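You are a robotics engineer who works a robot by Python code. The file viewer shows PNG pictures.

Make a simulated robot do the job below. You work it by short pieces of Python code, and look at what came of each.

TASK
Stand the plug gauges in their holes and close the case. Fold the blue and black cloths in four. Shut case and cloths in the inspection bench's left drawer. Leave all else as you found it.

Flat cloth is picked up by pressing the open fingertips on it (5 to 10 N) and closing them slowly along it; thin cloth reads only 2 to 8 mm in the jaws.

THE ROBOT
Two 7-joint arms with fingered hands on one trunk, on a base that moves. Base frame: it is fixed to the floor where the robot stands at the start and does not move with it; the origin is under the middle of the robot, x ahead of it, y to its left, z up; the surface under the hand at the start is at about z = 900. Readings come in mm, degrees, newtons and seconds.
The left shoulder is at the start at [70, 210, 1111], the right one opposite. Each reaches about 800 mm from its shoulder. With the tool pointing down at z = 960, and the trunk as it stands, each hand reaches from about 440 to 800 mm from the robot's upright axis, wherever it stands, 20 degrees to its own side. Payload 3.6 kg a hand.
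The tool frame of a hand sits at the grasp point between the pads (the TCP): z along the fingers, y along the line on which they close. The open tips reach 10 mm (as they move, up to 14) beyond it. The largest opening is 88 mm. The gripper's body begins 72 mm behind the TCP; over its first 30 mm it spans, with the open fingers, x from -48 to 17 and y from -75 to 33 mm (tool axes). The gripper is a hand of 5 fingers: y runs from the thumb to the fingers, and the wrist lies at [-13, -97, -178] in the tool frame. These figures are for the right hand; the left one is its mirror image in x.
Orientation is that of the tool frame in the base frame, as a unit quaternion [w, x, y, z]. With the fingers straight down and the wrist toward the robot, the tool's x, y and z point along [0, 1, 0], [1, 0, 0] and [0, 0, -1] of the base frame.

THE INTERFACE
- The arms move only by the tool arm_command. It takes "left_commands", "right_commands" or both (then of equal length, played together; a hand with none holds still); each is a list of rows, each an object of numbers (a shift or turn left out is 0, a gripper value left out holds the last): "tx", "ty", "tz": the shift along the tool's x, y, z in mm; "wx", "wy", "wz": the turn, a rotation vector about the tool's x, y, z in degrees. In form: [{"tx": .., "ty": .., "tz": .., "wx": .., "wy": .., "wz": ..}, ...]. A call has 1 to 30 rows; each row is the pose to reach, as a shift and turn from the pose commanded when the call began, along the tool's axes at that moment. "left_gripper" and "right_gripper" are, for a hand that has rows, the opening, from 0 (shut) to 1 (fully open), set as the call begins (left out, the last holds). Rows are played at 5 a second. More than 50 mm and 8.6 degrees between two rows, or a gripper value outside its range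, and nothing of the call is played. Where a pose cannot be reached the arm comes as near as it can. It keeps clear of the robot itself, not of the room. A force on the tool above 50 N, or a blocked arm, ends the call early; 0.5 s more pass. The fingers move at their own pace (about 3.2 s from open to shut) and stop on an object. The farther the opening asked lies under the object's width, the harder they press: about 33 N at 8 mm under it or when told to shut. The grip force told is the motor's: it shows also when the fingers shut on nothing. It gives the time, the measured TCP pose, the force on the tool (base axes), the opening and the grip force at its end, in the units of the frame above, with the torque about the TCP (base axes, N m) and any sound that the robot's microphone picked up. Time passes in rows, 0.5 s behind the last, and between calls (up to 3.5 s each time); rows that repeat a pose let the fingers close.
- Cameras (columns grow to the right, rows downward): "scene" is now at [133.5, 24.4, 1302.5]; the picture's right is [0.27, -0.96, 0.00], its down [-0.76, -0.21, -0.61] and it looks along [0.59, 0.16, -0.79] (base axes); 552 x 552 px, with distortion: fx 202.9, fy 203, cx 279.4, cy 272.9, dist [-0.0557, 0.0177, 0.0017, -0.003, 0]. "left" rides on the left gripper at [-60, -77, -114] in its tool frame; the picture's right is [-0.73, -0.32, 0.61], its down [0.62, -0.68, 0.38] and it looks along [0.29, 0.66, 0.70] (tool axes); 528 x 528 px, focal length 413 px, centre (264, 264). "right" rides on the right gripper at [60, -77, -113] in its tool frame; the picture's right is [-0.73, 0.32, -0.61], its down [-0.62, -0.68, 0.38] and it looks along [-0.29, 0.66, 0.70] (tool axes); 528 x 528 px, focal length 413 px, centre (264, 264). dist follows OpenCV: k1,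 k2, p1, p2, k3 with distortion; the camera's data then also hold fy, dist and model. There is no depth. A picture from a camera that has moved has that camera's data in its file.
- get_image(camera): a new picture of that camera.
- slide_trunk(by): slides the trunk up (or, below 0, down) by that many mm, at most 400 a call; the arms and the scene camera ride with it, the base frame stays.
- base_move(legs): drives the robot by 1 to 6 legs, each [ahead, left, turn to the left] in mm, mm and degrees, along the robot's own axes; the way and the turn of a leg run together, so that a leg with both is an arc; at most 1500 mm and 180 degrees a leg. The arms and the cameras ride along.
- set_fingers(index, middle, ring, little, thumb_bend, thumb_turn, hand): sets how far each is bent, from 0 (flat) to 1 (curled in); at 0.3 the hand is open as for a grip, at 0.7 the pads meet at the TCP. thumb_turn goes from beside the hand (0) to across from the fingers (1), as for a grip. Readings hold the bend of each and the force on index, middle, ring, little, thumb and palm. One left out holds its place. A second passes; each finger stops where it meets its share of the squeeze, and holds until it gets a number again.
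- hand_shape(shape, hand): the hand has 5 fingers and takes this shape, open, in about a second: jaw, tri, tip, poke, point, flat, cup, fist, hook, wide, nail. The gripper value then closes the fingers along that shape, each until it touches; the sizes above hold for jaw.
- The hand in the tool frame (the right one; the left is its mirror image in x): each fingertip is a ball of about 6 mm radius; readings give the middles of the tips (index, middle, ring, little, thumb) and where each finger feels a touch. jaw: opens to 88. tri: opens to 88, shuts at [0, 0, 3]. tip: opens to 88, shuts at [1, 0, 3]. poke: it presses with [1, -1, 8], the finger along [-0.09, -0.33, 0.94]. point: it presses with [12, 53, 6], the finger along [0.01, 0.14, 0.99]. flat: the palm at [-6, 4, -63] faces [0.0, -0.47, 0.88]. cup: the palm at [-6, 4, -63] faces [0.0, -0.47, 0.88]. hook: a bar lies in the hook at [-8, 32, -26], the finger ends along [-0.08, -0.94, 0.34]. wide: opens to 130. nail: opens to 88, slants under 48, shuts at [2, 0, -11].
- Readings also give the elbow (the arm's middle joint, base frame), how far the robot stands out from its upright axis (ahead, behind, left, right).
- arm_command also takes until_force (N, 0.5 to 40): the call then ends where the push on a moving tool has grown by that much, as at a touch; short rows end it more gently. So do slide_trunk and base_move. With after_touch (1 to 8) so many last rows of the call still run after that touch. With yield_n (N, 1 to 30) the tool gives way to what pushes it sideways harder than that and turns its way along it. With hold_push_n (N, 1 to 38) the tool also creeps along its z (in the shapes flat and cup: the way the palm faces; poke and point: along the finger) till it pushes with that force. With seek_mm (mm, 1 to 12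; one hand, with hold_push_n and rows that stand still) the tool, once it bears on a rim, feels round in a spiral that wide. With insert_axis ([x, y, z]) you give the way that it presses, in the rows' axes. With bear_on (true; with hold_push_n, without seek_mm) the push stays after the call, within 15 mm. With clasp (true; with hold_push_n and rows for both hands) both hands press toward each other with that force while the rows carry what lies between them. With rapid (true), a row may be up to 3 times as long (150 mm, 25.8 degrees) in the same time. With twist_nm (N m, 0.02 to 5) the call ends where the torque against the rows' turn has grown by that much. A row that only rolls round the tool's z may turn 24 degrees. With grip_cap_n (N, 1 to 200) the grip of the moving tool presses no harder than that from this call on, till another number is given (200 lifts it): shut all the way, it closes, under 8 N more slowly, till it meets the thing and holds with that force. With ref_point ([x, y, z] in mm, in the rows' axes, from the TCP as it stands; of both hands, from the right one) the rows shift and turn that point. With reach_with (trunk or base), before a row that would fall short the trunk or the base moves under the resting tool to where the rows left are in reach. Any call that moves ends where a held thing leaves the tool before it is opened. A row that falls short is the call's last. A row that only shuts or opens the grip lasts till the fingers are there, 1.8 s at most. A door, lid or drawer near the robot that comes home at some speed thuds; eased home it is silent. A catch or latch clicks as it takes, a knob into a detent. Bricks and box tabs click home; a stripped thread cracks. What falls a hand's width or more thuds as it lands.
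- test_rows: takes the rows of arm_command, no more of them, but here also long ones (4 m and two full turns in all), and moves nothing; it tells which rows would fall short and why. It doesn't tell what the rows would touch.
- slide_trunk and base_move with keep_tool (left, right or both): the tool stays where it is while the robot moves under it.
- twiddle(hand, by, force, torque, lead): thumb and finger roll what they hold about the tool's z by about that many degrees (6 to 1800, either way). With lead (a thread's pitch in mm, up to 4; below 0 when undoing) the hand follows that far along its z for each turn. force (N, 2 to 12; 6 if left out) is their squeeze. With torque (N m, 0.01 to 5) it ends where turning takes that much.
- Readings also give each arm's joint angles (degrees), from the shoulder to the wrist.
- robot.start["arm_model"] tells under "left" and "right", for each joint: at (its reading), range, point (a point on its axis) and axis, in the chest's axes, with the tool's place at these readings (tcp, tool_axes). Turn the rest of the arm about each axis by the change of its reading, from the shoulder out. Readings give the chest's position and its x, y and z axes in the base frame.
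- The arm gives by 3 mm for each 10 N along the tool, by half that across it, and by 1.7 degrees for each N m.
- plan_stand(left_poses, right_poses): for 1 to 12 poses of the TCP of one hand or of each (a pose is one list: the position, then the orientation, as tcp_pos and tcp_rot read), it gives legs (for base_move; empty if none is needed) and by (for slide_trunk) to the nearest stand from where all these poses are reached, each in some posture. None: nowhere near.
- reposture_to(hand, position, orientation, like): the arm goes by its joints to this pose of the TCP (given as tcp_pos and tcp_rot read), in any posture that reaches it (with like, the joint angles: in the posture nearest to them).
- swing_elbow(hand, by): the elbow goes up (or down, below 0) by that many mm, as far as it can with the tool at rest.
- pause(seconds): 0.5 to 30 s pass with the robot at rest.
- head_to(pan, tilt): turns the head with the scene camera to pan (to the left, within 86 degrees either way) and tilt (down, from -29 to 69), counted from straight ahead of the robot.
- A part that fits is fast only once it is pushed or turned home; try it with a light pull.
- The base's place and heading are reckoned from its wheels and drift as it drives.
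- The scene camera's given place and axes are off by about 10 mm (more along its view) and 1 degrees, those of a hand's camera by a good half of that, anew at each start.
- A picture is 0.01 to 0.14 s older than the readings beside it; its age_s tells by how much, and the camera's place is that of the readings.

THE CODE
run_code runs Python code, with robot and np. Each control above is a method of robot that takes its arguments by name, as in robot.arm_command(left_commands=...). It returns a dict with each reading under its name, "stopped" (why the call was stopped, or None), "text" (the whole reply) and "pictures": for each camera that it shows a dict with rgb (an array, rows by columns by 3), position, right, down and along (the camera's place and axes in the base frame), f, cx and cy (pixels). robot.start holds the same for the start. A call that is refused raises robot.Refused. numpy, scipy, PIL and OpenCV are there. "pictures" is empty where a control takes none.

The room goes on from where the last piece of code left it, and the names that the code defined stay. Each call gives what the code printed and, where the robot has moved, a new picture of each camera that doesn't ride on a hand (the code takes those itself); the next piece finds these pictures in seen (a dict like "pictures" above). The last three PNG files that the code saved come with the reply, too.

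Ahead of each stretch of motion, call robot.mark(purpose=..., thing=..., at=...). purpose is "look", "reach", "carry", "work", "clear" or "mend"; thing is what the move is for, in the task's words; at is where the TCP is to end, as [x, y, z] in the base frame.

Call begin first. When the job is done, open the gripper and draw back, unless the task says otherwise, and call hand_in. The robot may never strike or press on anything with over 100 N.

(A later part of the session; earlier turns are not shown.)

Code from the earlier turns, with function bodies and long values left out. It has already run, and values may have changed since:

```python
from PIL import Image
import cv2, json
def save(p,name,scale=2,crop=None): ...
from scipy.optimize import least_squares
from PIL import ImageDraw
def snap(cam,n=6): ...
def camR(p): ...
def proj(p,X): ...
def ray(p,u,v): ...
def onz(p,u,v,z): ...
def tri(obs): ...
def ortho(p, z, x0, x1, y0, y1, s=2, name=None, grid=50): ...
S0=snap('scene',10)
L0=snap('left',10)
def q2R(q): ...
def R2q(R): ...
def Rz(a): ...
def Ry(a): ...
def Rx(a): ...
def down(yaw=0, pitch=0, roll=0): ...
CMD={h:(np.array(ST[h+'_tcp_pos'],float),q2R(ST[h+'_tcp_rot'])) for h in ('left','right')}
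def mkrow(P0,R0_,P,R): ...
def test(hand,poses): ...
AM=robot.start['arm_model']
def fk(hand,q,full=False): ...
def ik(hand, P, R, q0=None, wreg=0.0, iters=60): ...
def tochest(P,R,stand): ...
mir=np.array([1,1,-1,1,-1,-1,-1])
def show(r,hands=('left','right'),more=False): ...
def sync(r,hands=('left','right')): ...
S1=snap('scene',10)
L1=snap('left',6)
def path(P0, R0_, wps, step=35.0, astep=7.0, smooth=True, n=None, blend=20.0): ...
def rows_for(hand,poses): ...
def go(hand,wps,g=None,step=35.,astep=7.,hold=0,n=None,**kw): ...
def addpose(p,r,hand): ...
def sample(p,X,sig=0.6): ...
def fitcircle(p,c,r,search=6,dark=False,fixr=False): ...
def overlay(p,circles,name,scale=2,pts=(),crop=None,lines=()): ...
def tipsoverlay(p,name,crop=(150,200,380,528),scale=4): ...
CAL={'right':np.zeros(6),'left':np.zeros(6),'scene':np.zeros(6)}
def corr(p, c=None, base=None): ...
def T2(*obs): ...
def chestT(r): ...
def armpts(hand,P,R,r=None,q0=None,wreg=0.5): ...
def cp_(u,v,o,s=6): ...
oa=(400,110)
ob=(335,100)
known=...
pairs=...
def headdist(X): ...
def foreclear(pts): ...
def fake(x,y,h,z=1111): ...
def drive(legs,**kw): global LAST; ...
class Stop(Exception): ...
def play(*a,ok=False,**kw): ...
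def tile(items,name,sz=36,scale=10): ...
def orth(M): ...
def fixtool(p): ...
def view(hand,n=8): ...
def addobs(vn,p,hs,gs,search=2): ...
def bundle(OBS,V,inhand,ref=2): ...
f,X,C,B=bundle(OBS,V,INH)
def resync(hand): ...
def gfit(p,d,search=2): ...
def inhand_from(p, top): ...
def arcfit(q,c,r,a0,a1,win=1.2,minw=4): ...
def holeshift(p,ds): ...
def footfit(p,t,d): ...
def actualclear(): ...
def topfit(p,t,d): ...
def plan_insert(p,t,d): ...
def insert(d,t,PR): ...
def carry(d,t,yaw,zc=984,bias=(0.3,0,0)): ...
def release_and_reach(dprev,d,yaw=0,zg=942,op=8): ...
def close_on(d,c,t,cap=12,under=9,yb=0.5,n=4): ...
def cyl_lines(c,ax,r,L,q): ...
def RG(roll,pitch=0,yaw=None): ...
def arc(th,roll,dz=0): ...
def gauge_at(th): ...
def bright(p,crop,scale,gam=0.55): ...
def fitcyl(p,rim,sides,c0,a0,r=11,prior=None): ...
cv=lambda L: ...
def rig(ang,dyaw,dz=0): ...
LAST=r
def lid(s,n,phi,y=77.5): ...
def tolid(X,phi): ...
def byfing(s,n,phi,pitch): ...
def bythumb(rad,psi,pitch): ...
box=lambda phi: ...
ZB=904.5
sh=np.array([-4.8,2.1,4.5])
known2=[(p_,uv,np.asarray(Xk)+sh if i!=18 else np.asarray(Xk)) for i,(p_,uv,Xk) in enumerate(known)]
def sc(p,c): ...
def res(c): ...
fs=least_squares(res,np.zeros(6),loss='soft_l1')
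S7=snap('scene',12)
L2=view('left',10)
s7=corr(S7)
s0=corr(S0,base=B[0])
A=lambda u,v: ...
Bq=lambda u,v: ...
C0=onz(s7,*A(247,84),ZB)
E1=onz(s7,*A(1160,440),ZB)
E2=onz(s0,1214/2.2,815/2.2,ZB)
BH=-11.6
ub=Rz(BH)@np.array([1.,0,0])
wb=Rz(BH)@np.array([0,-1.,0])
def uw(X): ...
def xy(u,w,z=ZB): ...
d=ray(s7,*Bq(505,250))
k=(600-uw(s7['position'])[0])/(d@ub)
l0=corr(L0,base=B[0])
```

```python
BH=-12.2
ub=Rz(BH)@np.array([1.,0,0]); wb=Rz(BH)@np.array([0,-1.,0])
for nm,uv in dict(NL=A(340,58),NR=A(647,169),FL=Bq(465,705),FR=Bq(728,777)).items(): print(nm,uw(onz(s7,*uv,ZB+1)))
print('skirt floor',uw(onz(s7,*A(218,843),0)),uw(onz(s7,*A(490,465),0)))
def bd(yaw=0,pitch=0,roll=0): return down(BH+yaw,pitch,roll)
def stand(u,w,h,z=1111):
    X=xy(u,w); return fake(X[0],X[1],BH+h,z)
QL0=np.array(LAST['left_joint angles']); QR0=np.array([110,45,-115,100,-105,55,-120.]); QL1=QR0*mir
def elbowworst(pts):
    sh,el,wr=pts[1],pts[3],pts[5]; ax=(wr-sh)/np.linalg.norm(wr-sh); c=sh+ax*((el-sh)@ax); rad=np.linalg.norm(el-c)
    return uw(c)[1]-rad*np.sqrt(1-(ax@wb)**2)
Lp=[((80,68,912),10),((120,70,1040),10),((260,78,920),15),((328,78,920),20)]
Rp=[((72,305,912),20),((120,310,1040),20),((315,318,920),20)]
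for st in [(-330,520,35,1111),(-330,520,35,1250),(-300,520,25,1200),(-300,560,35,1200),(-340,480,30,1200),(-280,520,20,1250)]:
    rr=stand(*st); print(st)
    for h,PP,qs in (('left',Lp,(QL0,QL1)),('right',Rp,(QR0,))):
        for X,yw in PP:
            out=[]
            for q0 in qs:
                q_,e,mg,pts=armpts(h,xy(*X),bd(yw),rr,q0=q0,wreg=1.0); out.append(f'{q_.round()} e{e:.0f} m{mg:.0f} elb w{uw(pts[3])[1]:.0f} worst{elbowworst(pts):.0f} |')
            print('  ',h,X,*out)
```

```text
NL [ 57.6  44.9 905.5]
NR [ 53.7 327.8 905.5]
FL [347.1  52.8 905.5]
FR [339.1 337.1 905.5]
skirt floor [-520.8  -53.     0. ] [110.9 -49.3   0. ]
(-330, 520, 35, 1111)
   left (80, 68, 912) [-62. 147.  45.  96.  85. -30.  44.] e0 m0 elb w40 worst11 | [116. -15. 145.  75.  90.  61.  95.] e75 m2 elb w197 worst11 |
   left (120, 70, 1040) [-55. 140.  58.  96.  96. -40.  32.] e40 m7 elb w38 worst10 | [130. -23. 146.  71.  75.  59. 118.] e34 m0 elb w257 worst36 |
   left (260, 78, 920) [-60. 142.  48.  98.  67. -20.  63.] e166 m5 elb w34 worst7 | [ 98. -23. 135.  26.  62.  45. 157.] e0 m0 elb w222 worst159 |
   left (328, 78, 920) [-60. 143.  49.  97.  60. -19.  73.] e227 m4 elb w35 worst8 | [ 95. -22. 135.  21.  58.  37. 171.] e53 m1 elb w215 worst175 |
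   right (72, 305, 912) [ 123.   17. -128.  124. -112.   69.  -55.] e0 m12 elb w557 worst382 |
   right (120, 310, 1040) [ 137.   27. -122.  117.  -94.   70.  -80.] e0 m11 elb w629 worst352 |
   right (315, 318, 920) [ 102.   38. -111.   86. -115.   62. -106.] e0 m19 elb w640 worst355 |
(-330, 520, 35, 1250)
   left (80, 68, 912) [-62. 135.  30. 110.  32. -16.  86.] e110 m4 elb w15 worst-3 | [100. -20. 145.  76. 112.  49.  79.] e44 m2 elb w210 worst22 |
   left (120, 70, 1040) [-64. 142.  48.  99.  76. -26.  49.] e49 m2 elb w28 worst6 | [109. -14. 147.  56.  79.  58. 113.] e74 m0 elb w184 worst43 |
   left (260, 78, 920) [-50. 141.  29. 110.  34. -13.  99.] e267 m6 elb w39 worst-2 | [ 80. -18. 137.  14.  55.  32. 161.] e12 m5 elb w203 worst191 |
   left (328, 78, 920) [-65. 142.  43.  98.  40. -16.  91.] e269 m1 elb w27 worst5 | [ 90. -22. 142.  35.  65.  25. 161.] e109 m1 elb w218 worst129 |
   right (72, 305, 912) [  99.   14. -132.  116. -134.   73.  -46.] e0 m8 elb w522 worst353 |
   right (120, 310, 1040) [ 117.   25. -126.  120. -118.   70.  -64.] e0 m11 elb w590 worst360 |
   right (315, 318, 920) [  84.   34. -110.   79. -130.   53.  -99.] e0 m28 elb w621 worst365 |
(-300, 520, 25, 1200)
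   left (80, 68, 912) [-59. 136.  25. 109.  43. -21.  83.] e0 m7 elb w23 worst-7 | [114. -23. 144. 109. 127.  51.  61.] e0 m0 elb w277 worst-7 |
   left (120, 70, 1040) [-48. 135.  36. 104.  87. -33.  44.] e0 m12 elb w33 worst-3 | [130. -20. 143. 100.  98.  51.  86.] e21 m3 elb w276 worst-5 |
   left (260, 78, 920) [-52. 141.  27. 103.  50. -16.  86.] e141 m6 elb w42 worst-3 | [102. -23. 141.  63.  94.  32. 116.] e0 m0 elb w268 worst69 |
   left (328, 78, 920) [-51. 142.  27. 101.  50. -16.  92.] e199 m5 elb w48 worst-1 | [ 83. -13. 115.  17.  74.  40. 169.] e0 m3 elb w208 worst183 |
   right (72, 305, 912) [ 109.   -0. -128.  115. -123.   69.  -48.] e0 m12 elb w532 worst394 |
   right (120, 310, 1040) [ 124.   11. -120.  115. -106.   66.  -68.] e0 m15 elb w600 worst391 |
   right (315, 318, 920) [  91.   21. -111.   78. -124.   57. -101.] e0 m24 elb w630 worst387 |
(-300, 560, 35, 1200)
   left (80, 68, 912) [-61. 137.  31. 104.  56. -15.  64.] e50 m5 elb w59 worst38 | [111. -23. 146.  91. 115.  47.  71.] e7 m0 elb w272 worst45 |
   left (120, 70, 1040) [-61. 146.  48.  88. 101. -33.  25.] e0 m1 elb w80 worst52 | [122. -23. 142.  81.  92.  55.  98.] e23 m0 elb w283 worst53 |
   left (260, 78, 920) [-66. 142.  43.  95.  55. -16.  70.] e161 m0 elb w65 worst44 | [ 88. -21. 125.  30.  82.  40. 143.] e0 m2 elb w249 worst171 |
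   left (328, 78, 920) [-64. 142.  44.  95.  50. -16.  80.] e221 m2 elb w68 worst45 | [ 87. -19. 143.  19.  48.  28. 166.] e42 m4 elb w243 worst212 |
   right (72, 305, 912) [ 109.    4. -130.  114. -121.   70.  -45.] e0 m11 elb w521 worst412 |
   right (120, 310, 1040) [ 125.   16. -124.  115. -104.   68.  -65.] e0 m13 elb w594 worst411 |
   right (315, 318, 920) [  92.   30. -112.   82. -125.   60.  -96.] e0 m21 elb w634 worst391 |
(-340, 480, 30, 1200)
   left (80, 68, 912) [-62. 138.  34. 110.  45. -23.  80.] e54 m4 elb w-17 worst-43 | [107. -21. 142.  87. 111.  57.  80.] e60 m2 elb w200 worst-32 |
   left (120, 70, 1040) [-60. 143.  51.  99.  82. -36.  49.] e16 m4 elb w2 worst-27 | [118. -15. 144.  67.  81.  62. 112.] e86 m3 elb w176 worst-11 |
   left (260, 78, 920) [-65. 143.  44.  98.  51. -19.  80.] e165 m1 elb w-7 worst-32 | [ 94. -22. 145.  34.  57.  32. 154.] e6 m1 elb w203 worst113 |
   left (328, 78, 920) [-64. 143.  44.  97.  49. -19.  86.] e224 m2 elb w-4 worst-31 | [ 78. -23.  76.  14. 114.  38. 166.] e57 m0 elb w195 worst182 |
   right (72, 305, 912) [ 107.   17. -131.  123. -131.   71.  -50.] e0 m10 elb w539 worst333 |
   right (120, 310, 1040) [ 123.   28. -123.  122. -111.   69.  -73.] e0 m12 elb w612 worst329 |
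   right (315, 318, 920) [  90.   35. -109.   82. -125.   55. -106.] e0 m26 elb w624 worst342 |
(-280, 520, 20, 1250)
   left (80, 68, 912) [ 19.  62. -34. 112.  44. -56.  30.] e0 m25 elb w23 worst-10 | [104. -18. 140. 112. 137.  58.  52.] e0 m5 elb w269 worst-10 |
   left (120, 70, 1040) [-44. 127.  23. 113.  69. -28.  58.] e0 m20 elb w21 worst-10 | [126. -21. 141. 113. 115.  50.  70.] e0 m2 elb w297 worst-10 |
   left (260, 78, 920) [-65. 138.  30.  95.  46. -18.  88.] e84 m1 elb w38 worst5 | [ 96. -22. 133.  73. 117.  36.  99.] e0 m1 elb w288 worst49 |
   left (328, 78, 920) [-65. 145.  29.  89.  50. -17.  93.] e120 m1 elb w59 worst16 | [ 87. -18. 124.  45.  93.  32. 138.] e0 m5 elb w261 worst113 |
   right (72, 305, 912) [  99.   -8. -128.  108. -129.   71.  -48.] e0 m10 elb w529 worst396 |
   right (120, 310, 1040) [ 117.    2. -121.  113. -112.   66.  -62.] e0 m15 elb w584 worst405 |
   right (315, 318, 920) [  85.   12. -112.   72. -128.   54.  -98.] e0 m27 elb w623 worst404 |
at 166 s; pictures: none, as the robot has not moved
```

```python
def rotax(a,t):
    K=np.array([[0,-a[2],a[1]],[a[2],0,-a[0]],[-a[1],a[0],0]]); return np.eye(3)+np.sin(t)*K+(1-np.cos(t))*K@K
def sub3(a1,a2,a3,Rt):
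    # solve R(a1,t1)R(a2,t2)R(a3,t3)=Rt
    v=Rt@a3; A_=a1@a3-(a1@a2)*(a2@a3); B_=a1@np.cross(a2,a3); C_=a1@v-(a1@a2)*(a2@a3); n=np.hypot(A_,B_)
    if abs(C_)>n: return []
    out=[]
    def ang(ax,p_,q_):
        p_=p_-ax*(ax@p_); q_=q_-ax*(ax@q_); return np.arctan2(ax@np.cross(p_,q_),p_@q_)
    for sg in (1,-1):
        t2=np.arctan2(B_,A_)+sg*np.arccos(C_/n); t1=ang(a1,rotax(a2,t2)@a3,v)
        R3=(rotax(a1,t1)@rotax(a2,t2)).T@Rt; e=np.cross(a3,a2); out.append((t1,t2,ang(a3,e,R3@e)))
    return out
def sweep(hand,P,R,rr,step=10):
    m=AM[hand]; pt=np.array(m['point']); ax=np.array(m['axis']); ax/=np.linalg.norm(ax,axis=1)[:,None]; at=np.array(m['at']); rg=np.array(m['range'])
    cp,cR=chestT(rr); Pc=cR.T@(np.asarray(P,float)-cp); Rc=cR.T@R; T0=orth(np.array(m['tool_axes']).T)
    Rall=Rc@T0.T; sh=pt[1]; W=Pc+Rall@(pt[5]-np.array(m['tcp'])); D=np.linalg.norm(W-sh)
    t4s=np.radians(np.linspace(rg[3,0],rg[3,1],143)-at[3]); ds=np.array([np.linalg.norm(pt[3]+rotax(ax[3],t)@(pt[5]-pt[3])-sh) for t in t4s])
    k=ds.argmax()
    if not ds[-1]<=D<=ds[k]: return []
    t4=np.interp(-D,-ds[k:],t4s[k:]); R4=rotax(ax[3],t4); w0=pt[3]+R4@(pt[5]-pt[3])-sh; e0=pt[3]-sh
    def frame(w,e): w=w/np.linalg.norm(w); e=e-w*(e@w); e/=np.linalg.norm(e); return np.stack([w,e,np.cross(w,e)],1)
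    F0=frame(w0,e0); wd=(W-sh)/D; dn=frame(wd,np.array([0,0,-1.]))[:,1]; out=[]
    for sw in np.arange(-30,200,step):   # 0 elbow down, 90 outward, 180 up
        e=rotax(wd,np.radians(sw)*(1 if hand=='left' else -1))@dn; Rs=frame(wd,e)@F0.T
        for t123 in sub3(ax[0],ax[1],ax[2],Rs):
            for t567 in sub3(ax[4],ax[5],ax[6],(Rs@R4).T@Rall):
                qq=at+np.degrees(np.r_[t123,t4,t567]); mid=rg.mean(1); qq=(qq-mid+180)%360-180+mid
                mg=np.min(np.minimum(qq-rg[:,0],rg[:,1]-qq))
                if mg>0: out.append((sw,qq,mg,cR@(sh+Rs@e0)+cp))
    return out
def summary(hand,P,R,rr):
    o=sweep(hand,P,R,rr); fam={}
    for sw,qq,mg,el in o: fam.setdefault('A' if (qq[5]>0)==(hand=='right') else 'B',[]).append((sw,qq,mg,el))
    s=''
    for k,v in sorted(fam.items()):
        b=max(v,key=lambda x:x[2]); s+=f"{k}: sw{v[0][0]}..{v[-1][0]} best sw{b[0]} m{b[2]:.0f} {b[1].round().astype(int).tolist()} w{uw(b[3])[1]:.0f}; "
    return s or 'none'
print(summary('left',CMD['left'][0],CMD['left'][1],LAST)); print(summary('right',[700,100,945],down(),LAST))
for st in [(-330,520,35,1111),(-300,540,25,1111),(-300,540,25,1250),(-320,460,10,1350)]:
    rr=stand(*st); print(st)
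    for h,PP in (('left',Lp),('right',Rp)):
        for X,yw in PP: print('  ',h,X,summary(h,xy(*X),bd(yw),rr))
```

```text
A: sw80..190 best sw110 m24 [22, 122, -13, 120, 107, -51, 25] w127; B: sw80..190 best sw100 m19 [26, 113, -11, 120, -79, 59, -153] w106; 
A: sw70..130 best sw110 m29 [110, 43, -118, 87, -104, 50, -128] w927; B: sw70..130 best sw110 m29 [110, 43, -118, 87, 76, -50, 52] w927; 
(-330, 520, 35, 1111)
   left (80, 68, 912) A: sw60..130 best sw100 m32 [97, 43, -104, 96, 73, -49, 37] w12; B: sw60..130 best sw110 m30 [106, 40, -117, 96, -103, 42, -140] w19; 
   left (120, 70, 1040) A: sw70..140 best sw110 m29 [117, 32, -112, 83, 98, -52, 26] w47; B: sw70..140 best sw100 m19 [109, 34, -100, 83, -90, 59, -153] w37; 
   left (260, 78, 920) A: sw-30..140 best sw90 m22 [89, -1, -90, 26, 84, -52, 9] w159; B: sw-30..110 best sw-30 m3 [77, -20, 26, 26, 158, 64, 166] w214; 
   left (328, 78, 920) none
   right (72, 305, 912) A: sw120..160 best sw140 m13 [130, 12, -134, 124, -110, 61, -51] w543; B: sw120..160 best sw140 m13 [130, 12, -134, 124, 70, -61, 129] w543; 
   right (120, 310, 1040) A: sw120..160 best sw140 m14 [146, 21, -133, 117, -88, 60, -80] w619; B: sw120..160 best sw140 m14 [146, 21, -133, 117, 92, -60, 100] w619; 
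   right (315, 318, 920) A: sw80..140 best sw110 m21 [105, 37, -115, 86, -113, 60, -105] w637; B: sw80..140 best sw110 m21 [105, 37, -115, 86, 67, -60, 75] w637; 
(-300, 540, 25, 1111)
   left (80, 68, 912) A: sw60..140 best sw100 m33 [104, 65, -112, 109, 71, -48, 38] w12; B: sw60..140 best sw100 m30 [104, 65, -112, 109, -109, 48, -142] w12; 
   left (120, 70, 1040) A: sw70..140 best sw100 m23 [120, 55, -112, 98, 90, -58, 29] w29; B: sw70..140 best sw100 m21 [120, 55, -112, 98, -90, 58, -151] w29; 
   left (260, 78, 920) A: sw30..140 best sw110 m34 [100, 29, -113, 64, 88, -44, 31] w86; B: sw40..140 best sw110 m23 [100, 29, -113, 64, -92, 44, -149] w86; 
   left (328, 78, 920) A: sw-30..140 best sw30 m19 [80, 2, -30, 21, 28, -61, 5] w194; B: sw50..140 best sw100 m4 [90, 7, -100, 21, -88, 50, -168] w181; 
   right (72, 305, 912) A: sw120..170 best sw140 m20 [126, -3, -125, 114, -105, 61, -55] w557; B: sw120..170 best sw140 m20 [126, -3, -125, 114, 75, -61, 125] w557; 
   right (120, 310, 1040) A: sw120..180 best sw150 m19 [145, 3, -128, 107, -80, 54, -82] w614; B: sw120..180 best sw150 m19 [145, 3, -128, 107, 100, -54, 98] w614; 
   right (315, 318, 920) A: sw80..150 best sw120 m26 [107, 16, -120, 77, -105, 55, -104] w629; B: sw80..150 best sw120 m26 [107, 16, -120, 77, 75, -55, 76] w629; 
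(-300, 540, 25, 1250)
   left (80, 68, 912) A: sw20..150 best sw100 m43 [74, 61, -99, 101, 51, -38, 45] w17; B: sw20..130 best sw100 m35 [74, 61, -99, 101, -129, 38, -135] w17; 
   left (120, 70, 1040) A: sw60..140 best sw100 m33 [98, 58, -107, 101, 71, -48, 37] w17; B: sw60..140 best sw100 m29 [98, 58, -107, 101, -109, 48, -143] w17; 
   left (260, 78, 920) A: sw-30..140 best sw100 m44 [79, 26, -101, 54, 72, -37, 31] w101; B: sw40..140 best sw110 m24 [84, 25, -112, 54, -100, 33, -148] w103; 
   left (328, 78, 920) none
   right (72, 305, 912) A: sw110..150 best sw130 m14 [102, -6, -133, 106, -126, 66, -46] w522; B: sw110..150 best sw130 m14 [102, -6, -133, 106, 54, -66, 134] w522; 
   right (120, 310, 1040) A: sw110..170 best sw140 m17 [124, 1, -130, 110, -108, 57, -60] w572; B: sw110..170 best sw140 m17 [124, 1, -130, 110, 72, -57, 120] w572; 
   right (315, 318, 920) A: sw-20..140 best sw110 m29 [86, 14, -115, 69, -125, 52, -99] w617; B: sw-20..140 best sw110 m29 [86, 14, -115, 69, 55, -52, 81] w617; 
(-320, 460, 10, 1350)
   left (80, 68, 912) A: sw-30..130 best sw100 m39 [39, 67, -79, 105, 20, -40, 70] w-45; B: sw10..100 best sw60 m9 [-2, 45, -17, 105, -155, 53, -151] w27; 
   left (120, 70, 1040) A: sw40..150 best sw100 m30 [77, 72, -100, 114, 42, -49, 63] w-60; B: sw40..140 best sw100 m26 [77, 72, -100, 114, -138, 49, -117] w-60; 
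   left (260, 78, 920) A: sw-30..140 best sw100 m46 [66, 39, -98, 65, 45, -35, 60] w33; B: sw30..140 best sw110 m32 [72, 37, -110, 65, -132, 31, -113] w35; 
   left (328, 78, 920) A: sw-30..140 best sw0 m27 [51, 4, 3, 29, -4, -43, 7] w173; B: sw30..140 best sw90 m27 [64, 19, -88, 29, -120, 33, -143] w123; 
   right (72, 305, 912) A: sw-30..130 best sw110 m15 [78, -3, -129, 95, -149, 66, -60] w564; B: sw-30..130 best sw110 m15 [78, -3, -129, 95, 31, -66, 120] w564; 
   right (120, 310, 1040) A: sw90..160 best sw120 m18 [99, 2, -124, 105, -132, 63, -67] w590; B: sw90..160 best sw120 m18 [99, 2, -124, 105, 48, -63, 113] w590; 
   right (315, 318, 920) A: sw-20..140 best sw80 m20 [63, -3, -91, 37, -138, 41, -128] w563; B: sw-20..140 best sw80 m20 [63, -3, -91, 37, 42, -41, 52] w563;
at 166 s; pictures: none, as the robot has not moved
```

```python
def elbowtab(hand,P,R,rr,sws=(0,20,40,60,80)):
    o=[x for x in sweep(hand,P,R,rr) if (x[1][5]>0)==(hand=='right')]
    s=''
    for sw in sws:
        v=[x for x in o if x[0]==sw]
        s+=f' sw{sw}:'+(f"m{max(v,key=lambda x:x[2])[2]:3.0f} w{uw(v[0][3])[1]:4.0f}" if v else '    -     ')
    return s
Lp=[((80,72,908),10,0),((80,72,980),10,0),((110,75,1030),10,15),((170,80,1045),10,10),((230,82,1000),10,0),((260,82,925),10,0),((330,82,925),15,0)]
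Rp=[((76,303,908),10,0),((76,303,980),10,0),((110,305,1030),10,15),((170,310,1045),10,10),((260,315,925),10,0),((330,315,925),15,0)]
for st in [(-330,480,12,1350),(-320,500,12,1385),(-340,450,12,1330)]:
    rr=stand(*st); print(st)
    for X,yw,pt in Lp: print('  L',X,elbowtab('left',xy(*X),bd(yw,pt),rr))
    for X,yw,pt in Rp: print('  R',X,elbowtab('right',xy(*X),bd(yw,pt),rr,(60,80,100,120,140)))
```

```text
(-330, 480, 12, 1350)
  L (80, 72, 908)  sw0:m 12 w 232 sw20:m 16 w 167 sw40:m 23 w 102 sw60:m 30 w  44 sw80:m 37 w   0
  L (80, 72, 980)  sw0:    -      sw20:m  3 w 153 sw40:m 10 w  84 sw60:m 19 w  25 sw80:m 28 w -18
  L (110, 75, 1030)  sw0:m  8 w 226 sw20:m 14 w 154 sw40:m 21 w  83 sw60:m 28 w  22 sw80:m 28 w -21
  L (170, 80, 1045)  sw0:m  4 w 203 sw20:m  8 w 134 sw40:m 14 w  69 sw60:m 22 w  16 sw80:m 31 w -18
  L (230, 82, 1000)  sw0:m  7 w 190 sw20:m 10 w 136 sw40:m 15 w  85 sw60:m 22 w  45 sw80:m 31 w  20
  L (260, 82, 925)  sw0:m 25 w 187 sw20:m 27 w 149 sw40:m 31 w 114 sw60:m 36 w  85 sw80:m 43 w  67
  L (330, 82, 925)  sw0:    -      sw20:    -      sw40:    -      sw60:    -      sw80:    -     
  R (76, 303, 908)  sw60:    -      sw80:m  1 w 602 sw100:m  7 w 571 sw120:m 12 w 531 sw140:    -     
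  R (76, 303, 980)  sw60:    -      sw80:    -      sw100:m  1 w 582 sw120:m 12 w 544 sw140:m  5 w 500
  R (110, 305, 1030)  sw60:    -      sw80:    -      sw100:    -      sw120:    -      sw140:m  7 w 507
  R (170, 310, 1045)  sw60:    -      sw80:    -      sw100:m  2 w 616 sw120:m 11 w 584 sw140:m  9 w 542
  R (260, 315, 925)  sw60:m  2 w 589 sw80:m 15 w 589 sw100:m 22 w 578 sw120:m 18 w 558 sw140:m  1 w 532
  R (330, 315, 925)  sw60:    -      sw80:    -      sw100:    -      sw120:    -      sw140:    -     
(-320, 500, 12, 1385)
  L (80, 72, 908)  sw0:m 17 w 249 sw20:m 23 w 190 sw40:m 29 w 129 sw60:m 36 w  74 sw80:m 43 w  30
  L (80, 72, 980)  sw0:m  4 w 243 sw20:m 10 w 179 sw40:m 17 w 113 sw60:m 25 w  54 sw80:m 34 w  10
  L (110, 75, 1030)  sw0:m 14 w 249 sw20:m 21 w 181 sw40:m 28 w 113 sw60:m 33 w  52 sw80:m 33 w   6
  L (170, 80, 1045)  sw0:m  9 w 223 sw20:m 14 w 157 sw40:m 21 w  94 sw60:m 28 w  41 sw80:m 36 w   5
  L (230, 82, 1000)  sw0:m 13 w 205 sw20:m 16 w 154 sw40:m 21 w 107 sw60:m 28 w  68 sw80:m 36 w  42
  L (260, 82, 925)  sw0:m 29 w 198 sw20:m 34 w 167 sw40:m 38 w 137 sw60:m 43 w 113 sw80:m 46 w  96
  L (330, 82, 925)  sw0:    -      sw20:    -      sw40:    -      sw60:    -      sw80:    -     
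  R (76, 303, 908)  sw60:    -      sw80:m  4 w 595 sw100:m 11 w 565 sw120:m  6 w 528 sw140:    -     
  R (76, 303, 980)  sw60:    -      sw80:    -      sw100:m  4 w 577 sw120:m 10 w 539 sw140:    -     
  R (110, 305, 1030)  sw60:    -      sw80:    -      sw100:    -      sw120:m  1 w 546 sw140:m  1 w 503
  R (170, 310, 1045)  sw60:    -      sw80:    -      sw100:m  3 w 610 sw120:m 12 w 577 sw140:m  7 w 536
  R (260, 315, 925)  sw60:m  1 w 573 sw80:m 14 w 571 sw100:m 14 w 563 sw120:m 11 w 548 sw140:    -     
  R (330, 315, 925)  sw60:    -      sw80:    -      sw100:    -      sw120:    -      sw140:    -     
(-340, 450, 12, 1330)
  L (80, 72, 908)  sw0:m  9 w 207 sw20:m 13 w 137 sw40:m 18 w  69 sw60:m 25 w  10 sw80:m 32 w -33
  L (80, 72, 980)  sw0:    -      sw20:    -      sw40:m  6 w  51 sw60:m 14 w  -9 sw80:m 23 w -50
  L (110, 75, 1030)  sw0:m  5 w 199 sw20:m 10 w 122 sw40:m 16 w  49 sw60:m 22 w -13 sw80:m 25 w -54
  L (170, 80, 1045)  sw0:m  1 w 180 sw20:m  4 w 108 sw40:m 10 w  41 sw60:m 17 w -12 sw80:m 26 w -45
  L (230, 82, 1000)  sw0:m  4 w 171 sw20:m  7 w 114 sw40:m 11 w  62 sw60:m 19 w  21 sw80:m 27 w  -4
  L (260, 82, 925)  sw0:m 21 w 170 sw20:m 23 w 128 sw40:m 27 w  90 sw60:m 32 w  59 sw80:m 39 w  40
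  L (330, 82, 925)  sw0:    -      sw20:    -      sw40:    -      sw60:    -      sw80:    -     
  R (76, 303, 908)  sw60:    -      sw80:    -      sw100:m  5 w 575 sw120:m 13 w 531 sw140:m  1 w 481
  R (76, 303, 980)  sw60:    -      sw80:    -      sw100:    -      sw120:m 11 w 546 sw140:m  8 w 498
  R (110, 305, 1030)  sw60:    -      sw80:    -      sw100:    -      sw120:    -      sw140:m  9 w 507
  R (170, 310, 1045)  sw60:    -      sw80:    -      sw100:m  2 w 619 sw120:m 11 w 587 sw140:m  9 w 542
  R (260, 315, 925)  sw60:m  3 w 594 sw80:m 15 w 595 sw100:m 26 w 584 sw120:m 20 w 561 sw140:m  3 w 529
  R (330, 315, 925)  sw60:m 14 w 534 sw80:m 20 w 535 sw100:m 19 w 532 sw120:m 17 w 524 sw140:m  2 w 512
at 166 s; pictures: none, as the robot has not moved
```

```python
def elbowtab2(hand,P,R,rr,fam,sws):
    o=[x for x in sweep(hand,P,R,rr) if (x[1][5]>0)==fam]; s=''
    for sw in sws:
        v=[x for x in o if x[0]==sw]; s+=f' {sw}:'+(f"m{max(v,key=lambda x:x[2])[2]:3.0f}" if v else '  - ')
    return s
Rp=[((76,303,908),35,0),((76,303,980),35,0),((50,330,1030),35,10),((150,330,1045),35,5),((260,330,925),35,0),((160,310,908),30,0),((170,200,1020),35,0),((190,100,925),45,0)]
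Lp=[((80,72,908),15,0),((80,72,980),15,5),((55,100,1030),15,15),((150,100,1045),15,5),((260,100,925),15,0)]
for st in [(-320,500,12,1360),(-320,510,22,1360),(-300,510,22,1320)]:
    rr=stand(*st); print(st)
    for X,yw,pt in Lp: print('  L',X,elbowtab('left',xy(*X),bd(yw,pt),rr))
    for X,yw,pt in Rp: print('  R',X,'A',elbowtab2('right',xy(*X),bd(yw,pt),rr,True,(40,60,80,100,120,140)),'| B',elbowtab2('right',xy(*X),bd(yw,pt),rr,False,(20,40,60,80,100,120)))
```

```text
(-320, 500, 12, 1360)
  L (80, 72, 908)  sw0:m 14 w 252 sw20:m 18 w 189 sw40:m 24 w 125 sw60:m 30 w  67 sw80:m 37 w  23
  L (80, 72, 980)  sw0:m  6 w 251 sw20:m 11 w 183 sw40:m 18 w 114 sw60:m 25 w  53 sw80:m 32 w   7
  L (55, 100, 1030)  sw0:m  9 w 281 sw20:m 15 w 205 sw40:m 17 w 128 sw60:m 17 w  60 sw80:m 17 w   7
  L (150, 100, 1045)  sw0:    -      sw20:m  2 w 158 sw40:m  7 w  90 sw60:m 15 w  36 sw80:m 23 w  -0
  L (260, 100, 925)  sw0:m 26 w 212 sw20:m 27 w 172 sw40:m 30 w 135 sw60:m 35 w 104 sw80:m 41 w  84
  R (76, 303, 908) A  40:  -  60:  -  80:m  2 100:m  9 120:m 11 140:  -  | B  20:m 13 40:m 13 60:m 14 80:m 18 100:m 23 120:m 11
  R (76, 303, 980) A  40:  -  60:m  0 80:m  9 100:m 16 120:m 17 140:m  5 | B  20:m  0 40:m  1 60:m  4 80:m  9 100:m 17 120:m 17
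  R (50, 330, 1030) A  40:  -  60:  -  80:  -  100:m  4 120:m  9 140:m  8 | B  20:  -  40:  -  60:  -  80:  -  100:m  4 120:m 11
  R (150, 330, 1045) A  40:  -  60:m  5 80:m 12 100:m 18 120:m 21 140:m  7 | B  20:  -  40:m  1 60:m  5 80:m 12 100:m 20 120:m 21
  R (260, 330, 925) A  40:m  4 60:m 14 80:m 23 100:m 27 120:m 18 140:m  1 | B  20:m 17 40:m 24 60:m 28 80:m 29 100:m 27 120:m 18
  R (160, 310, 908) A  40:  -  60:  -  80:m  7 100:m 15 120:m 14 140:  -  | B  20:m 18 40:m 19 60:m 21 80:m 25 100:m 25 120:m 14
  R (170, 200, 1020) A  40:  -  60:m 11 80:m 12 100:m 10 120:m  6 140:  -  | B  20:m  3 40:m  8 60:m 12 80:m 12 100:m 10 120:m  6
  R (190, 100, 925) A  40:  -  60:  -  80:  -  100:  -  120:  -  140:  -  | B  20:  -  40:  -  60:  -  80:  -  100:  -  120:  - 
(-320, 510, 22, 1360)
  L (80, 72, 908)  sw0:m 16 w 242 sw20:m 20 w 184 sw40:m 25 w 125 sw60:m 32 w  73 sw80:m 39 w  34
  L (80, 72, 980)  sw0:m  8 w 243 sw20:m 13 w 177 sw40:m 19 w 113 sw60:m 26 w  57 sw80:m 34 w  16
  L (55, 100, 1030)  sw0:m 10 w 269 sw20:m 15 w 195 sw40:m 21 w 122 sw60:m 24 w  58 sw80:m 24 w  10
  L (150, 100, 1045)  sw0:m  1 w 227 sw20:m  4 w 161 sw40:m 10 w  99 sw60:m 17 w  49 sw80:m 26 w  17
  L (260, 100, 925)  sw0:m 21 w 207 sw20:m 27 w 185 sw40:m 32 w 164 sw60:m 35 w 147 sw80:m 35 w 136
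  R (76, 303, 908) A  40:  -  60:  -  80:  -  100:m  6 120:m 11 140:  -  | B  20:m 10 40:m  9 60:m 10 80:m 13 100:m 18 120:m 11
  R (76, 303, 980) A  40:  -  60:  -  80:m  5 100:m 12 120:m 16 140:m  3 | B  20:  -  40:  -  60:  -  80:m  5 100:m 12 120:m 16
  R (50, 330, 1030) A  40:  -  60:  -  80:  -  100:  -  120:m  5 140:m  5 | B  20:  -  40:  -  60:  -  80:  -  100:  -  120:m  5
  R (150, 330, 1045) A  40:  -  60:m  2 80:m  8 100:m 15 120:m 18 140:m  4 | B  20:  -  40:  -  60:m  2 80:m  8 100:m 16 120:m 19
  R (260, 330, 925) A  40:m  1 60:m  9 80:m 17 100:m 23 120:m 19 140:m  1 | B  20:m 22 40:m 25 60:m 29 80:m 35 100:m 39 120:m 19
  R (160, 310, 908) A  40:  -  60:  -  80:m  4 100:m 11 120:m 14 140:  -  | B  20:m 15 40:m 15 60:m 17 80:m 21 100:m 26 120:m 14
  R (170, 200, 1020) A  40:  -  60:m  9 80:m 17 100:m 23 120:m 18 140:m  7 | B  20:m  6 40:m  7 60:m 11 80:m 17 100:m 23 120:m 18
  R (190, 100, 925) A  40:  -  60:  -  80:  -  100:  -  120:  -  140:  -  | B  20:  -  40:  -  60:  -  80:  -  100:  -  120:  - 
(-300, 510, 22, 1320)
  L (80, 72, 908)  sw0:m  8 w 246 sw20:m 12 w 183 sw40:m 18 w 119 sw60:m 25 w  63 sw80:m 33 w  21
  L (80, 72, 980)  sw0:    -      sw20:m  5 w 173 sw40:m 12 w 106 sw60:m 20 w  48 sw80:m 29 w   6
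  L (55, 100, 1030)  sw0:m  1 w 265 sw20:m  7 w 190 sw40:m 14 w 116 sw60:m 16 w  51 sw80:m 16 w   5
  L (150, 100, 1045)  sw0:    -      sw20:    -      sw40:m  3 w  88 sw60:m 11 w  37 sw80:m 21 w   5
  L (260, 100, 925)  sw0:m 21 w 213 sw20:m 23 w 174 sw40:m 26 w 138 sw60:m 32 w 108 sw80:m 38 w  90
  R (76, 303, 908) A  40:  -  60:  -  80:m  3 100:m 10 120:m 13 140:m  1 | B  20:m  2 40:m  1 60:m  2 80:m  6 100:m 12 120:m 13
  R (76, 303, 980) A  40:  -  60:  -  80:  -  100:m  7 120:m 17 140:m  7 | B  20:  -  40:  -  60:  -  80:  -  100:m  7 120:m 17
  R (50, 330, 1030) A  40:  -  60:  -  80:  -  100:  -  120:m  2 140:m 10 | B  20:  -  40:  -  60:  -  80:  -  100:  -  120:m  2
  R (150, 330, 1045) A  40:  -  60:  -  80:m  1 100:m 11 120:m 21 140:m  7 | B  20:  -  40:  -  60:  -  80:m  1 100:m 11 120:m 21
  R (260, 330, 925) A  40:m  0 60:m  9 80:m 17 100:m 23 120:m 19 140:m  2 | B  20:m 13 40:m 16 60:m 20 80:m 27 100:m 35 120:m 19
  R (160, 310, 908) A  40:  -  60:  -  80:m  6 100:m 13 120:m 15 140:m  1 | B  20:m  6 40:m  6 60:m  8 80:m 13 100:m 20 120:m 15
  R (170, 200, 1020) A  40:  -  60:m  3 80:m 10 100:m 19 120:m 19 140:m 10 | B  20:  -  40:  -  60:m  3 80:m 10 100:m 19 120:m 19
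  R (190, 100, 925) A  40:  -  60:  -  80:  -  100:  -  120:  -  140:  -  | B  20:  -  40:  -  60:  -  80:  -  100:  -  120:  -
at 166 s; pictures: none, as the robot has not moved
```

```python
print(uw([61.1,334.5,0]))
STAND=(-312,498); dlt=np.array(STAND)-uw([61.1,334.5,0])[:2]; print('base shift u,w',dlt)
P,R=CMD['right']
robot.mark(purpose='clear',thing='case',at=[640,80,1000])
r=play(right=[(P+[-2,0,0.5],R),(P+[-5,0,1],R)],rg=62/88,quiet=True)
print(r['right_finger forces'],r['right_finger_gap'])
TR=xy(82-dlt[0],306-dlt[1],1005)
wps=[(P+[-28,0,32],R),(np.array([600,150,1020]),down(0,15)),(TR,bd(15))]
print(test('right',path(*CMD['right'],wps,40)))
robot.mark(purpose='reach',thing='blue cloth',at=xy(82,306,910).round().tolist())
r=go('right',wps,g=34/88,step=40,more=True)
r=robot.slide_trunk(by=245,keep_tool='both'); LAST=r; show(r,more=True); print(r['chest position'],uw(r['left_elbow']))
```

```text
[-437.5  596.9    0. ]
base shift u,w [125.5 -98.9]
[0.0, 0.0, 0.0, 0.0, 0.0, 0.0] 60.3
every row is in reach
right fingertips at the last pose, as now bent (base frame): [[524.0, 449.0, 1003.0], [524.0, 434.0, 1003.0], [483.0, 417.0, 1055.0], [485.0, 409.0, 1062.0], [451.0, 437.0, 1005.0]]
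t 170.3 stopped: None
  right P [ 487.   438.6 1006. ] z [-0.013, 0.001, -1.0] y [0.999, 0.048, -0.013] F [0.4, -1.0, -0.5] gap 33.9 grip 0.0 ff [0.0, 0.1, 0.0, 0.1, 0.0, 0.0]
   q [128.6, 0.5, -109.1, 107.3, -94.1, 69.3, -75.1] elbow [376.0, 148.0, 1295.0] tips [[6.9, 21.7, 3.8], [-7.4, 22.8, 3.4], [-20.9, -7.0, -45.5], [-30.9, -7.4, -52.1], [0.4, -23.3, 1.9]] bend [0.55, 0.54, 0.95, 0.96, 0.54, 1.0] T [0.14, 0.03, 0.07]
  extra {"right joints allow a turn about the tool's z of": [40.0, -70.0]}
t 174.8 stopped: None
  left P [ 478.6  720.7 1080. ] z [-0.001, -0.001, -1.0] y [1.0, -0.0, -0.001] F [-0.6, 0.4, 0.1] gap 87.8 grip 0.0 ff [0.1, 0.1, 0.0, 0.0, 0.1, 0.1]
   q [25.2, 97.5, -49.5, 125.6, 49.5, -38.6, 53.0] elbow [141.0, 851.0, 1380.0] tips [[-4.9, 49.0, 1.9], [9.1, 49.7, 3.1], [23.6, 50.4, 0.2], [35.8, 48.2, -16.4], [0.3, -49.7, 1.5]] bend [0.3, 0.3, 0.3, 0.3, 0.3, 0.97] T [-0.06, -0.01, -0.02]
  right P [ 487.9  439.2 1005.7] z [-0.014, 0.002, -1.0] y [0.999, 0.051, -0.014] F [0.1, -0.5, 0.2] gap 33.9 grip 0.0 ff [0.0, 0.0, 0.0, 0.0, 0.0, 0.0]
   q [101.6, -13.7, -133.0, 99.9, -125.5, 60.6, -49.8] elbow [421.0, 216.0, 1395.0] tips [[6.9, 21.7, 3.8], [-7.4, 22.8, 3.4], [-20.9, -7.0, -45.5], [-30.9, -7.4, -52.1], [0.4, -23.3, 1.9]] bend [0.55, 0.54, 0.95, 0.96, 0.54, 1.0] T [0.06, 0.04, 0.04]
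[63.6, 336.6, 1355.3] [-468.6   75.2 1380. ]
at 175 s; pictures: scene
```

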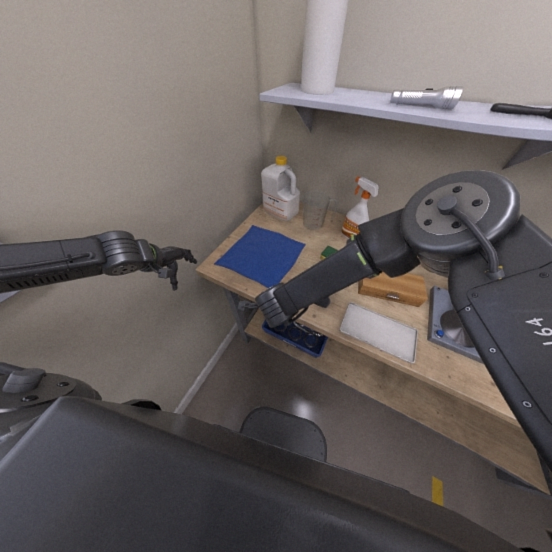

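```python
sync(r); TL=xy(82-dlt[0],67-dlt[1],985); RLp=bd(10,6)
o=[x for x in sweep('left',TL,RLp,LAST) if x[1][5]<0]
for x in o[:14]: print(x[0],x[1].round(),round(x[2]),uw(x[3])+[dlt[0],dlt[1],0])
like=[x for x in o if x[0]==30][0][1]
for s_ in np.linspace(0,1,6):
    qq=np.array(LAST['left_joint angles'])*(1-s_)+like*s_; cp,cR=chestT(LAST); Pq,Rq,pts,_=fk('left',qq,True); print(uw(cR@Pq+cp),uw(cR@pts[3]+cp))
```

```text
-10 [  8.  -5.  32. 112.  16. -80. -35.] 1 [-221.6  276.4 1054.3]
0 [  4.   2.  26. 112.  20. -77. -26.] 4 [-248.1  246.2 1051.2]
10 [  0.   9.  21. 112.  23. -74. -18.] 7 [-271.7  213.7 1054.2]
20 [ -2.  17.  16. 112.  26. -71. -10.] 10 [-291.7  179.9 1063. ]
30 [ -4.  25.  10. 112.  28. -67.  -2.] 14 [-307.4  145.7 1077.4]
40 [ -5.  33.   5. 112.  30. -63.   6.] 18 [-318.4  112.3 1096.9]
50 [ -6.  41.  -1. 112.  31. -58.  15.] 23 [-324.4   80.6 1121. ]
60 [ -5.  49.  -7. 112.  32. -54.  23.] 27 [-325.2   51.6 1149. ]
70 [ -3.  57. -15. 112.  31. -50.  32.] 31 [-320.7   26.1 1179.9]
80 [  3.  64. -26. 112.  30. -45.  42.] 32 [-311.1    5.1 1212.9]
90 [ 15.  71. -43. 112.  27. -41.  53.] 32 [-296.7  -11.  1246.9]
100 [ 39.  76. -72. 112.  23. -38.  65.] 32 [-277.9  -21.6 1280.9]
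110 [  72.   76. -109.  112.   18.  -35.   79.] 32 [-255.2  -26.3 1313.9]
120 [  95.   71. -138.  112.   11.  -32.   94.] 9 [-229.5  -25.2 1344.8]
[-112.3  132.6 1081.7] [-468.1   74.  1379.6]
[ -55.7  172.6 1077.7] [-437.1   72.3 1310.6]
[ -15.9  197.  1077.5] [-418.4   90.5 1240. ]
[   3.2  199.2 1069.3] [-412.6  127.1 1173.9]
[  -3.9  183.7 1040.6] [-418.4  179.6 1118.1]
[-43.6 166.  985.1] [-432.9  244.7 1077.4]
at 175 s; pictures: none, as the robot has not moved
```

```python
def repost(hand,P,R,like=None):
    global LAST
    kw={} if like is None else dict(like=[float(x) for x in like])
    r=robot.reposture_to(hand=hand,position=[float(x) for x in P],orientation=R2q(R),**kw); LAST=r; sync(r,[hand]); show(r,[hand],True); return r
robot.mark(purpose='reach',thing='blue cloth',at=xy(82,67,910).round().tolist())
r=repost('left',TL,RLp,like); print('elbow',uw(r['left_elbow']))
assert uw(r['left_elbow'])[1]>200
def drive_to(u,w,dh=0,**kw):
    bx,by,bh=LAST['robot x, y, heading']; d=Rz(-bh)@(xy(u,w,0)-np.array([bx,by,0])); return drive([[float(d[0]),float(d[1]),dh]],**kw)
r=drive_to(*STAND); print('elbow',uw(r['left_elbow']),uw(r['left_tcp_pos']),uw(r['right_tcp_pos']))
S8=snap('scene',10); L3=view('left'); R20=view('right')
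def ortho_b(p,z=ZB,u0=-60,u1=440,w0=-40,w1=620,s=2,name=None,grid=50,gam=1.0):
    us=u1-(np.arange(int((u1-u0)*s))+.5)/s; ws=w0+(np.arange(int((w1-w0)*s))+.5)/s
    U,W=np.meshgrid(us,ws,indexing='ij'); Pw=C0[None,:]+U.reshape(-1,1)*ub+W.reshape(-1,1)*wb; Pw[:,2]=z
    uv=proj(p,Pw)-0.5; uv[((Pw-np.asarray(p['position']))@np.asarray(p['along']))<1]=-10
    im=cv2.remap(np.asarray(p['rgb']),uv[:,0].reshape(U.shape).astype(np.float32),uv[:,1].reshape(U.shape).astype(np.float32),cv2.INTER_CUBIC)
    if gam!=1: im=(255*(im/255.)**gam).astype(np.uint8)
    I=Image.fromarray(im); d=ImageDraw.Draw(I,'RGBA')
    if grid:
        for u in np.arange(np.ceil(u0/grid)*grid,u1,grid): d.line([(0,(u1-u)*s),(I.width,(u1-u)*s)],fill=(255,255,0,60)); d.text((2,(u1-u)*s),str(int(u)),fill=(255,0,0,255))
        for w in np.arange(np.ceil(w0/grid)*grid,w1,grid): d.line([((w-w0)*s,0),((w-w0)*s,I.height)],fill=(255,255,0,60)); d.text(((w-w0)*s+2,2),str(int(w)),fill=(255,0,0,255))
    if name: I.save(name)
    return I
ortho_b(corr(S8),name='a.png'); ortho_b(corr(L3),u0=-40,u1=300,w0=-40,w1=300,s=3,name='b.png',grid=20); ortho_b(corr(R20),u0=-40,u1=380,w0=20,w1=480,s=2.5,name='c.png',grid=20)
```

```text
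t 177.9 stopped: None
  left P [537.1 672.9 985. ] z [0.103, -0.006, -0.995] y [0.994, -0.036, 0.103] F [-0.5, 0.9, 0.8] gap 87.8 grip 0.0 ff [0.1, 0.0, 0.0, 0.1, 0.0, 0.0]
   q [-4.7, 25.6, 10.0, 112.4, 28.3, -66.7, -0.8] elbow [137.0, 681.0, 1079.0] tips [[-4.9, 49.0, 1.9], [9.1, 49.7, 3.1], [23.6, 50.4, 0.2], [35.8, 48.2, -16.4], [0.3, -49.7, 1.5]] bend [0.3, 0.3, 0.3, 0.3, 0.3, 0.97] T [-0.12, 0.06, -0.06]
elbow [-436.6  242.2 1079. ]
t 180.2 stopped: None
  left P [682.9 742.4 985.8] z [0.103, -0.006, -0.995] y [0.994, -0.042, 0.103] F [-0.8, 0.0, 0.1] gap 87.8 grip 0.1 ff [0.1, 0.1, 0.0, 0.1, 0.0, 0.0]
  right P [ 631.9  509.  1006.7] z [-0.011, 0.003, -1.0] y [0.999, 0.045, -0.011] F [0.9, -0.7, 0.2] gap 33.9 grip 0.1 ff [0.0, 0.1, 0.0, 0.1, 0.0, 0.0]
  base [209.1, 405.8, -0.4] [207.4, 408.0, 1355.2] [540.0, 270.0, 420.0, 270.0]
elbow [-308.1  140.8 1079. ] [ 84.   66.8 985.8] [  83.5  305.8 1006.7]
at 180 s; pictures: scene, a.png, b.png, c.png
```

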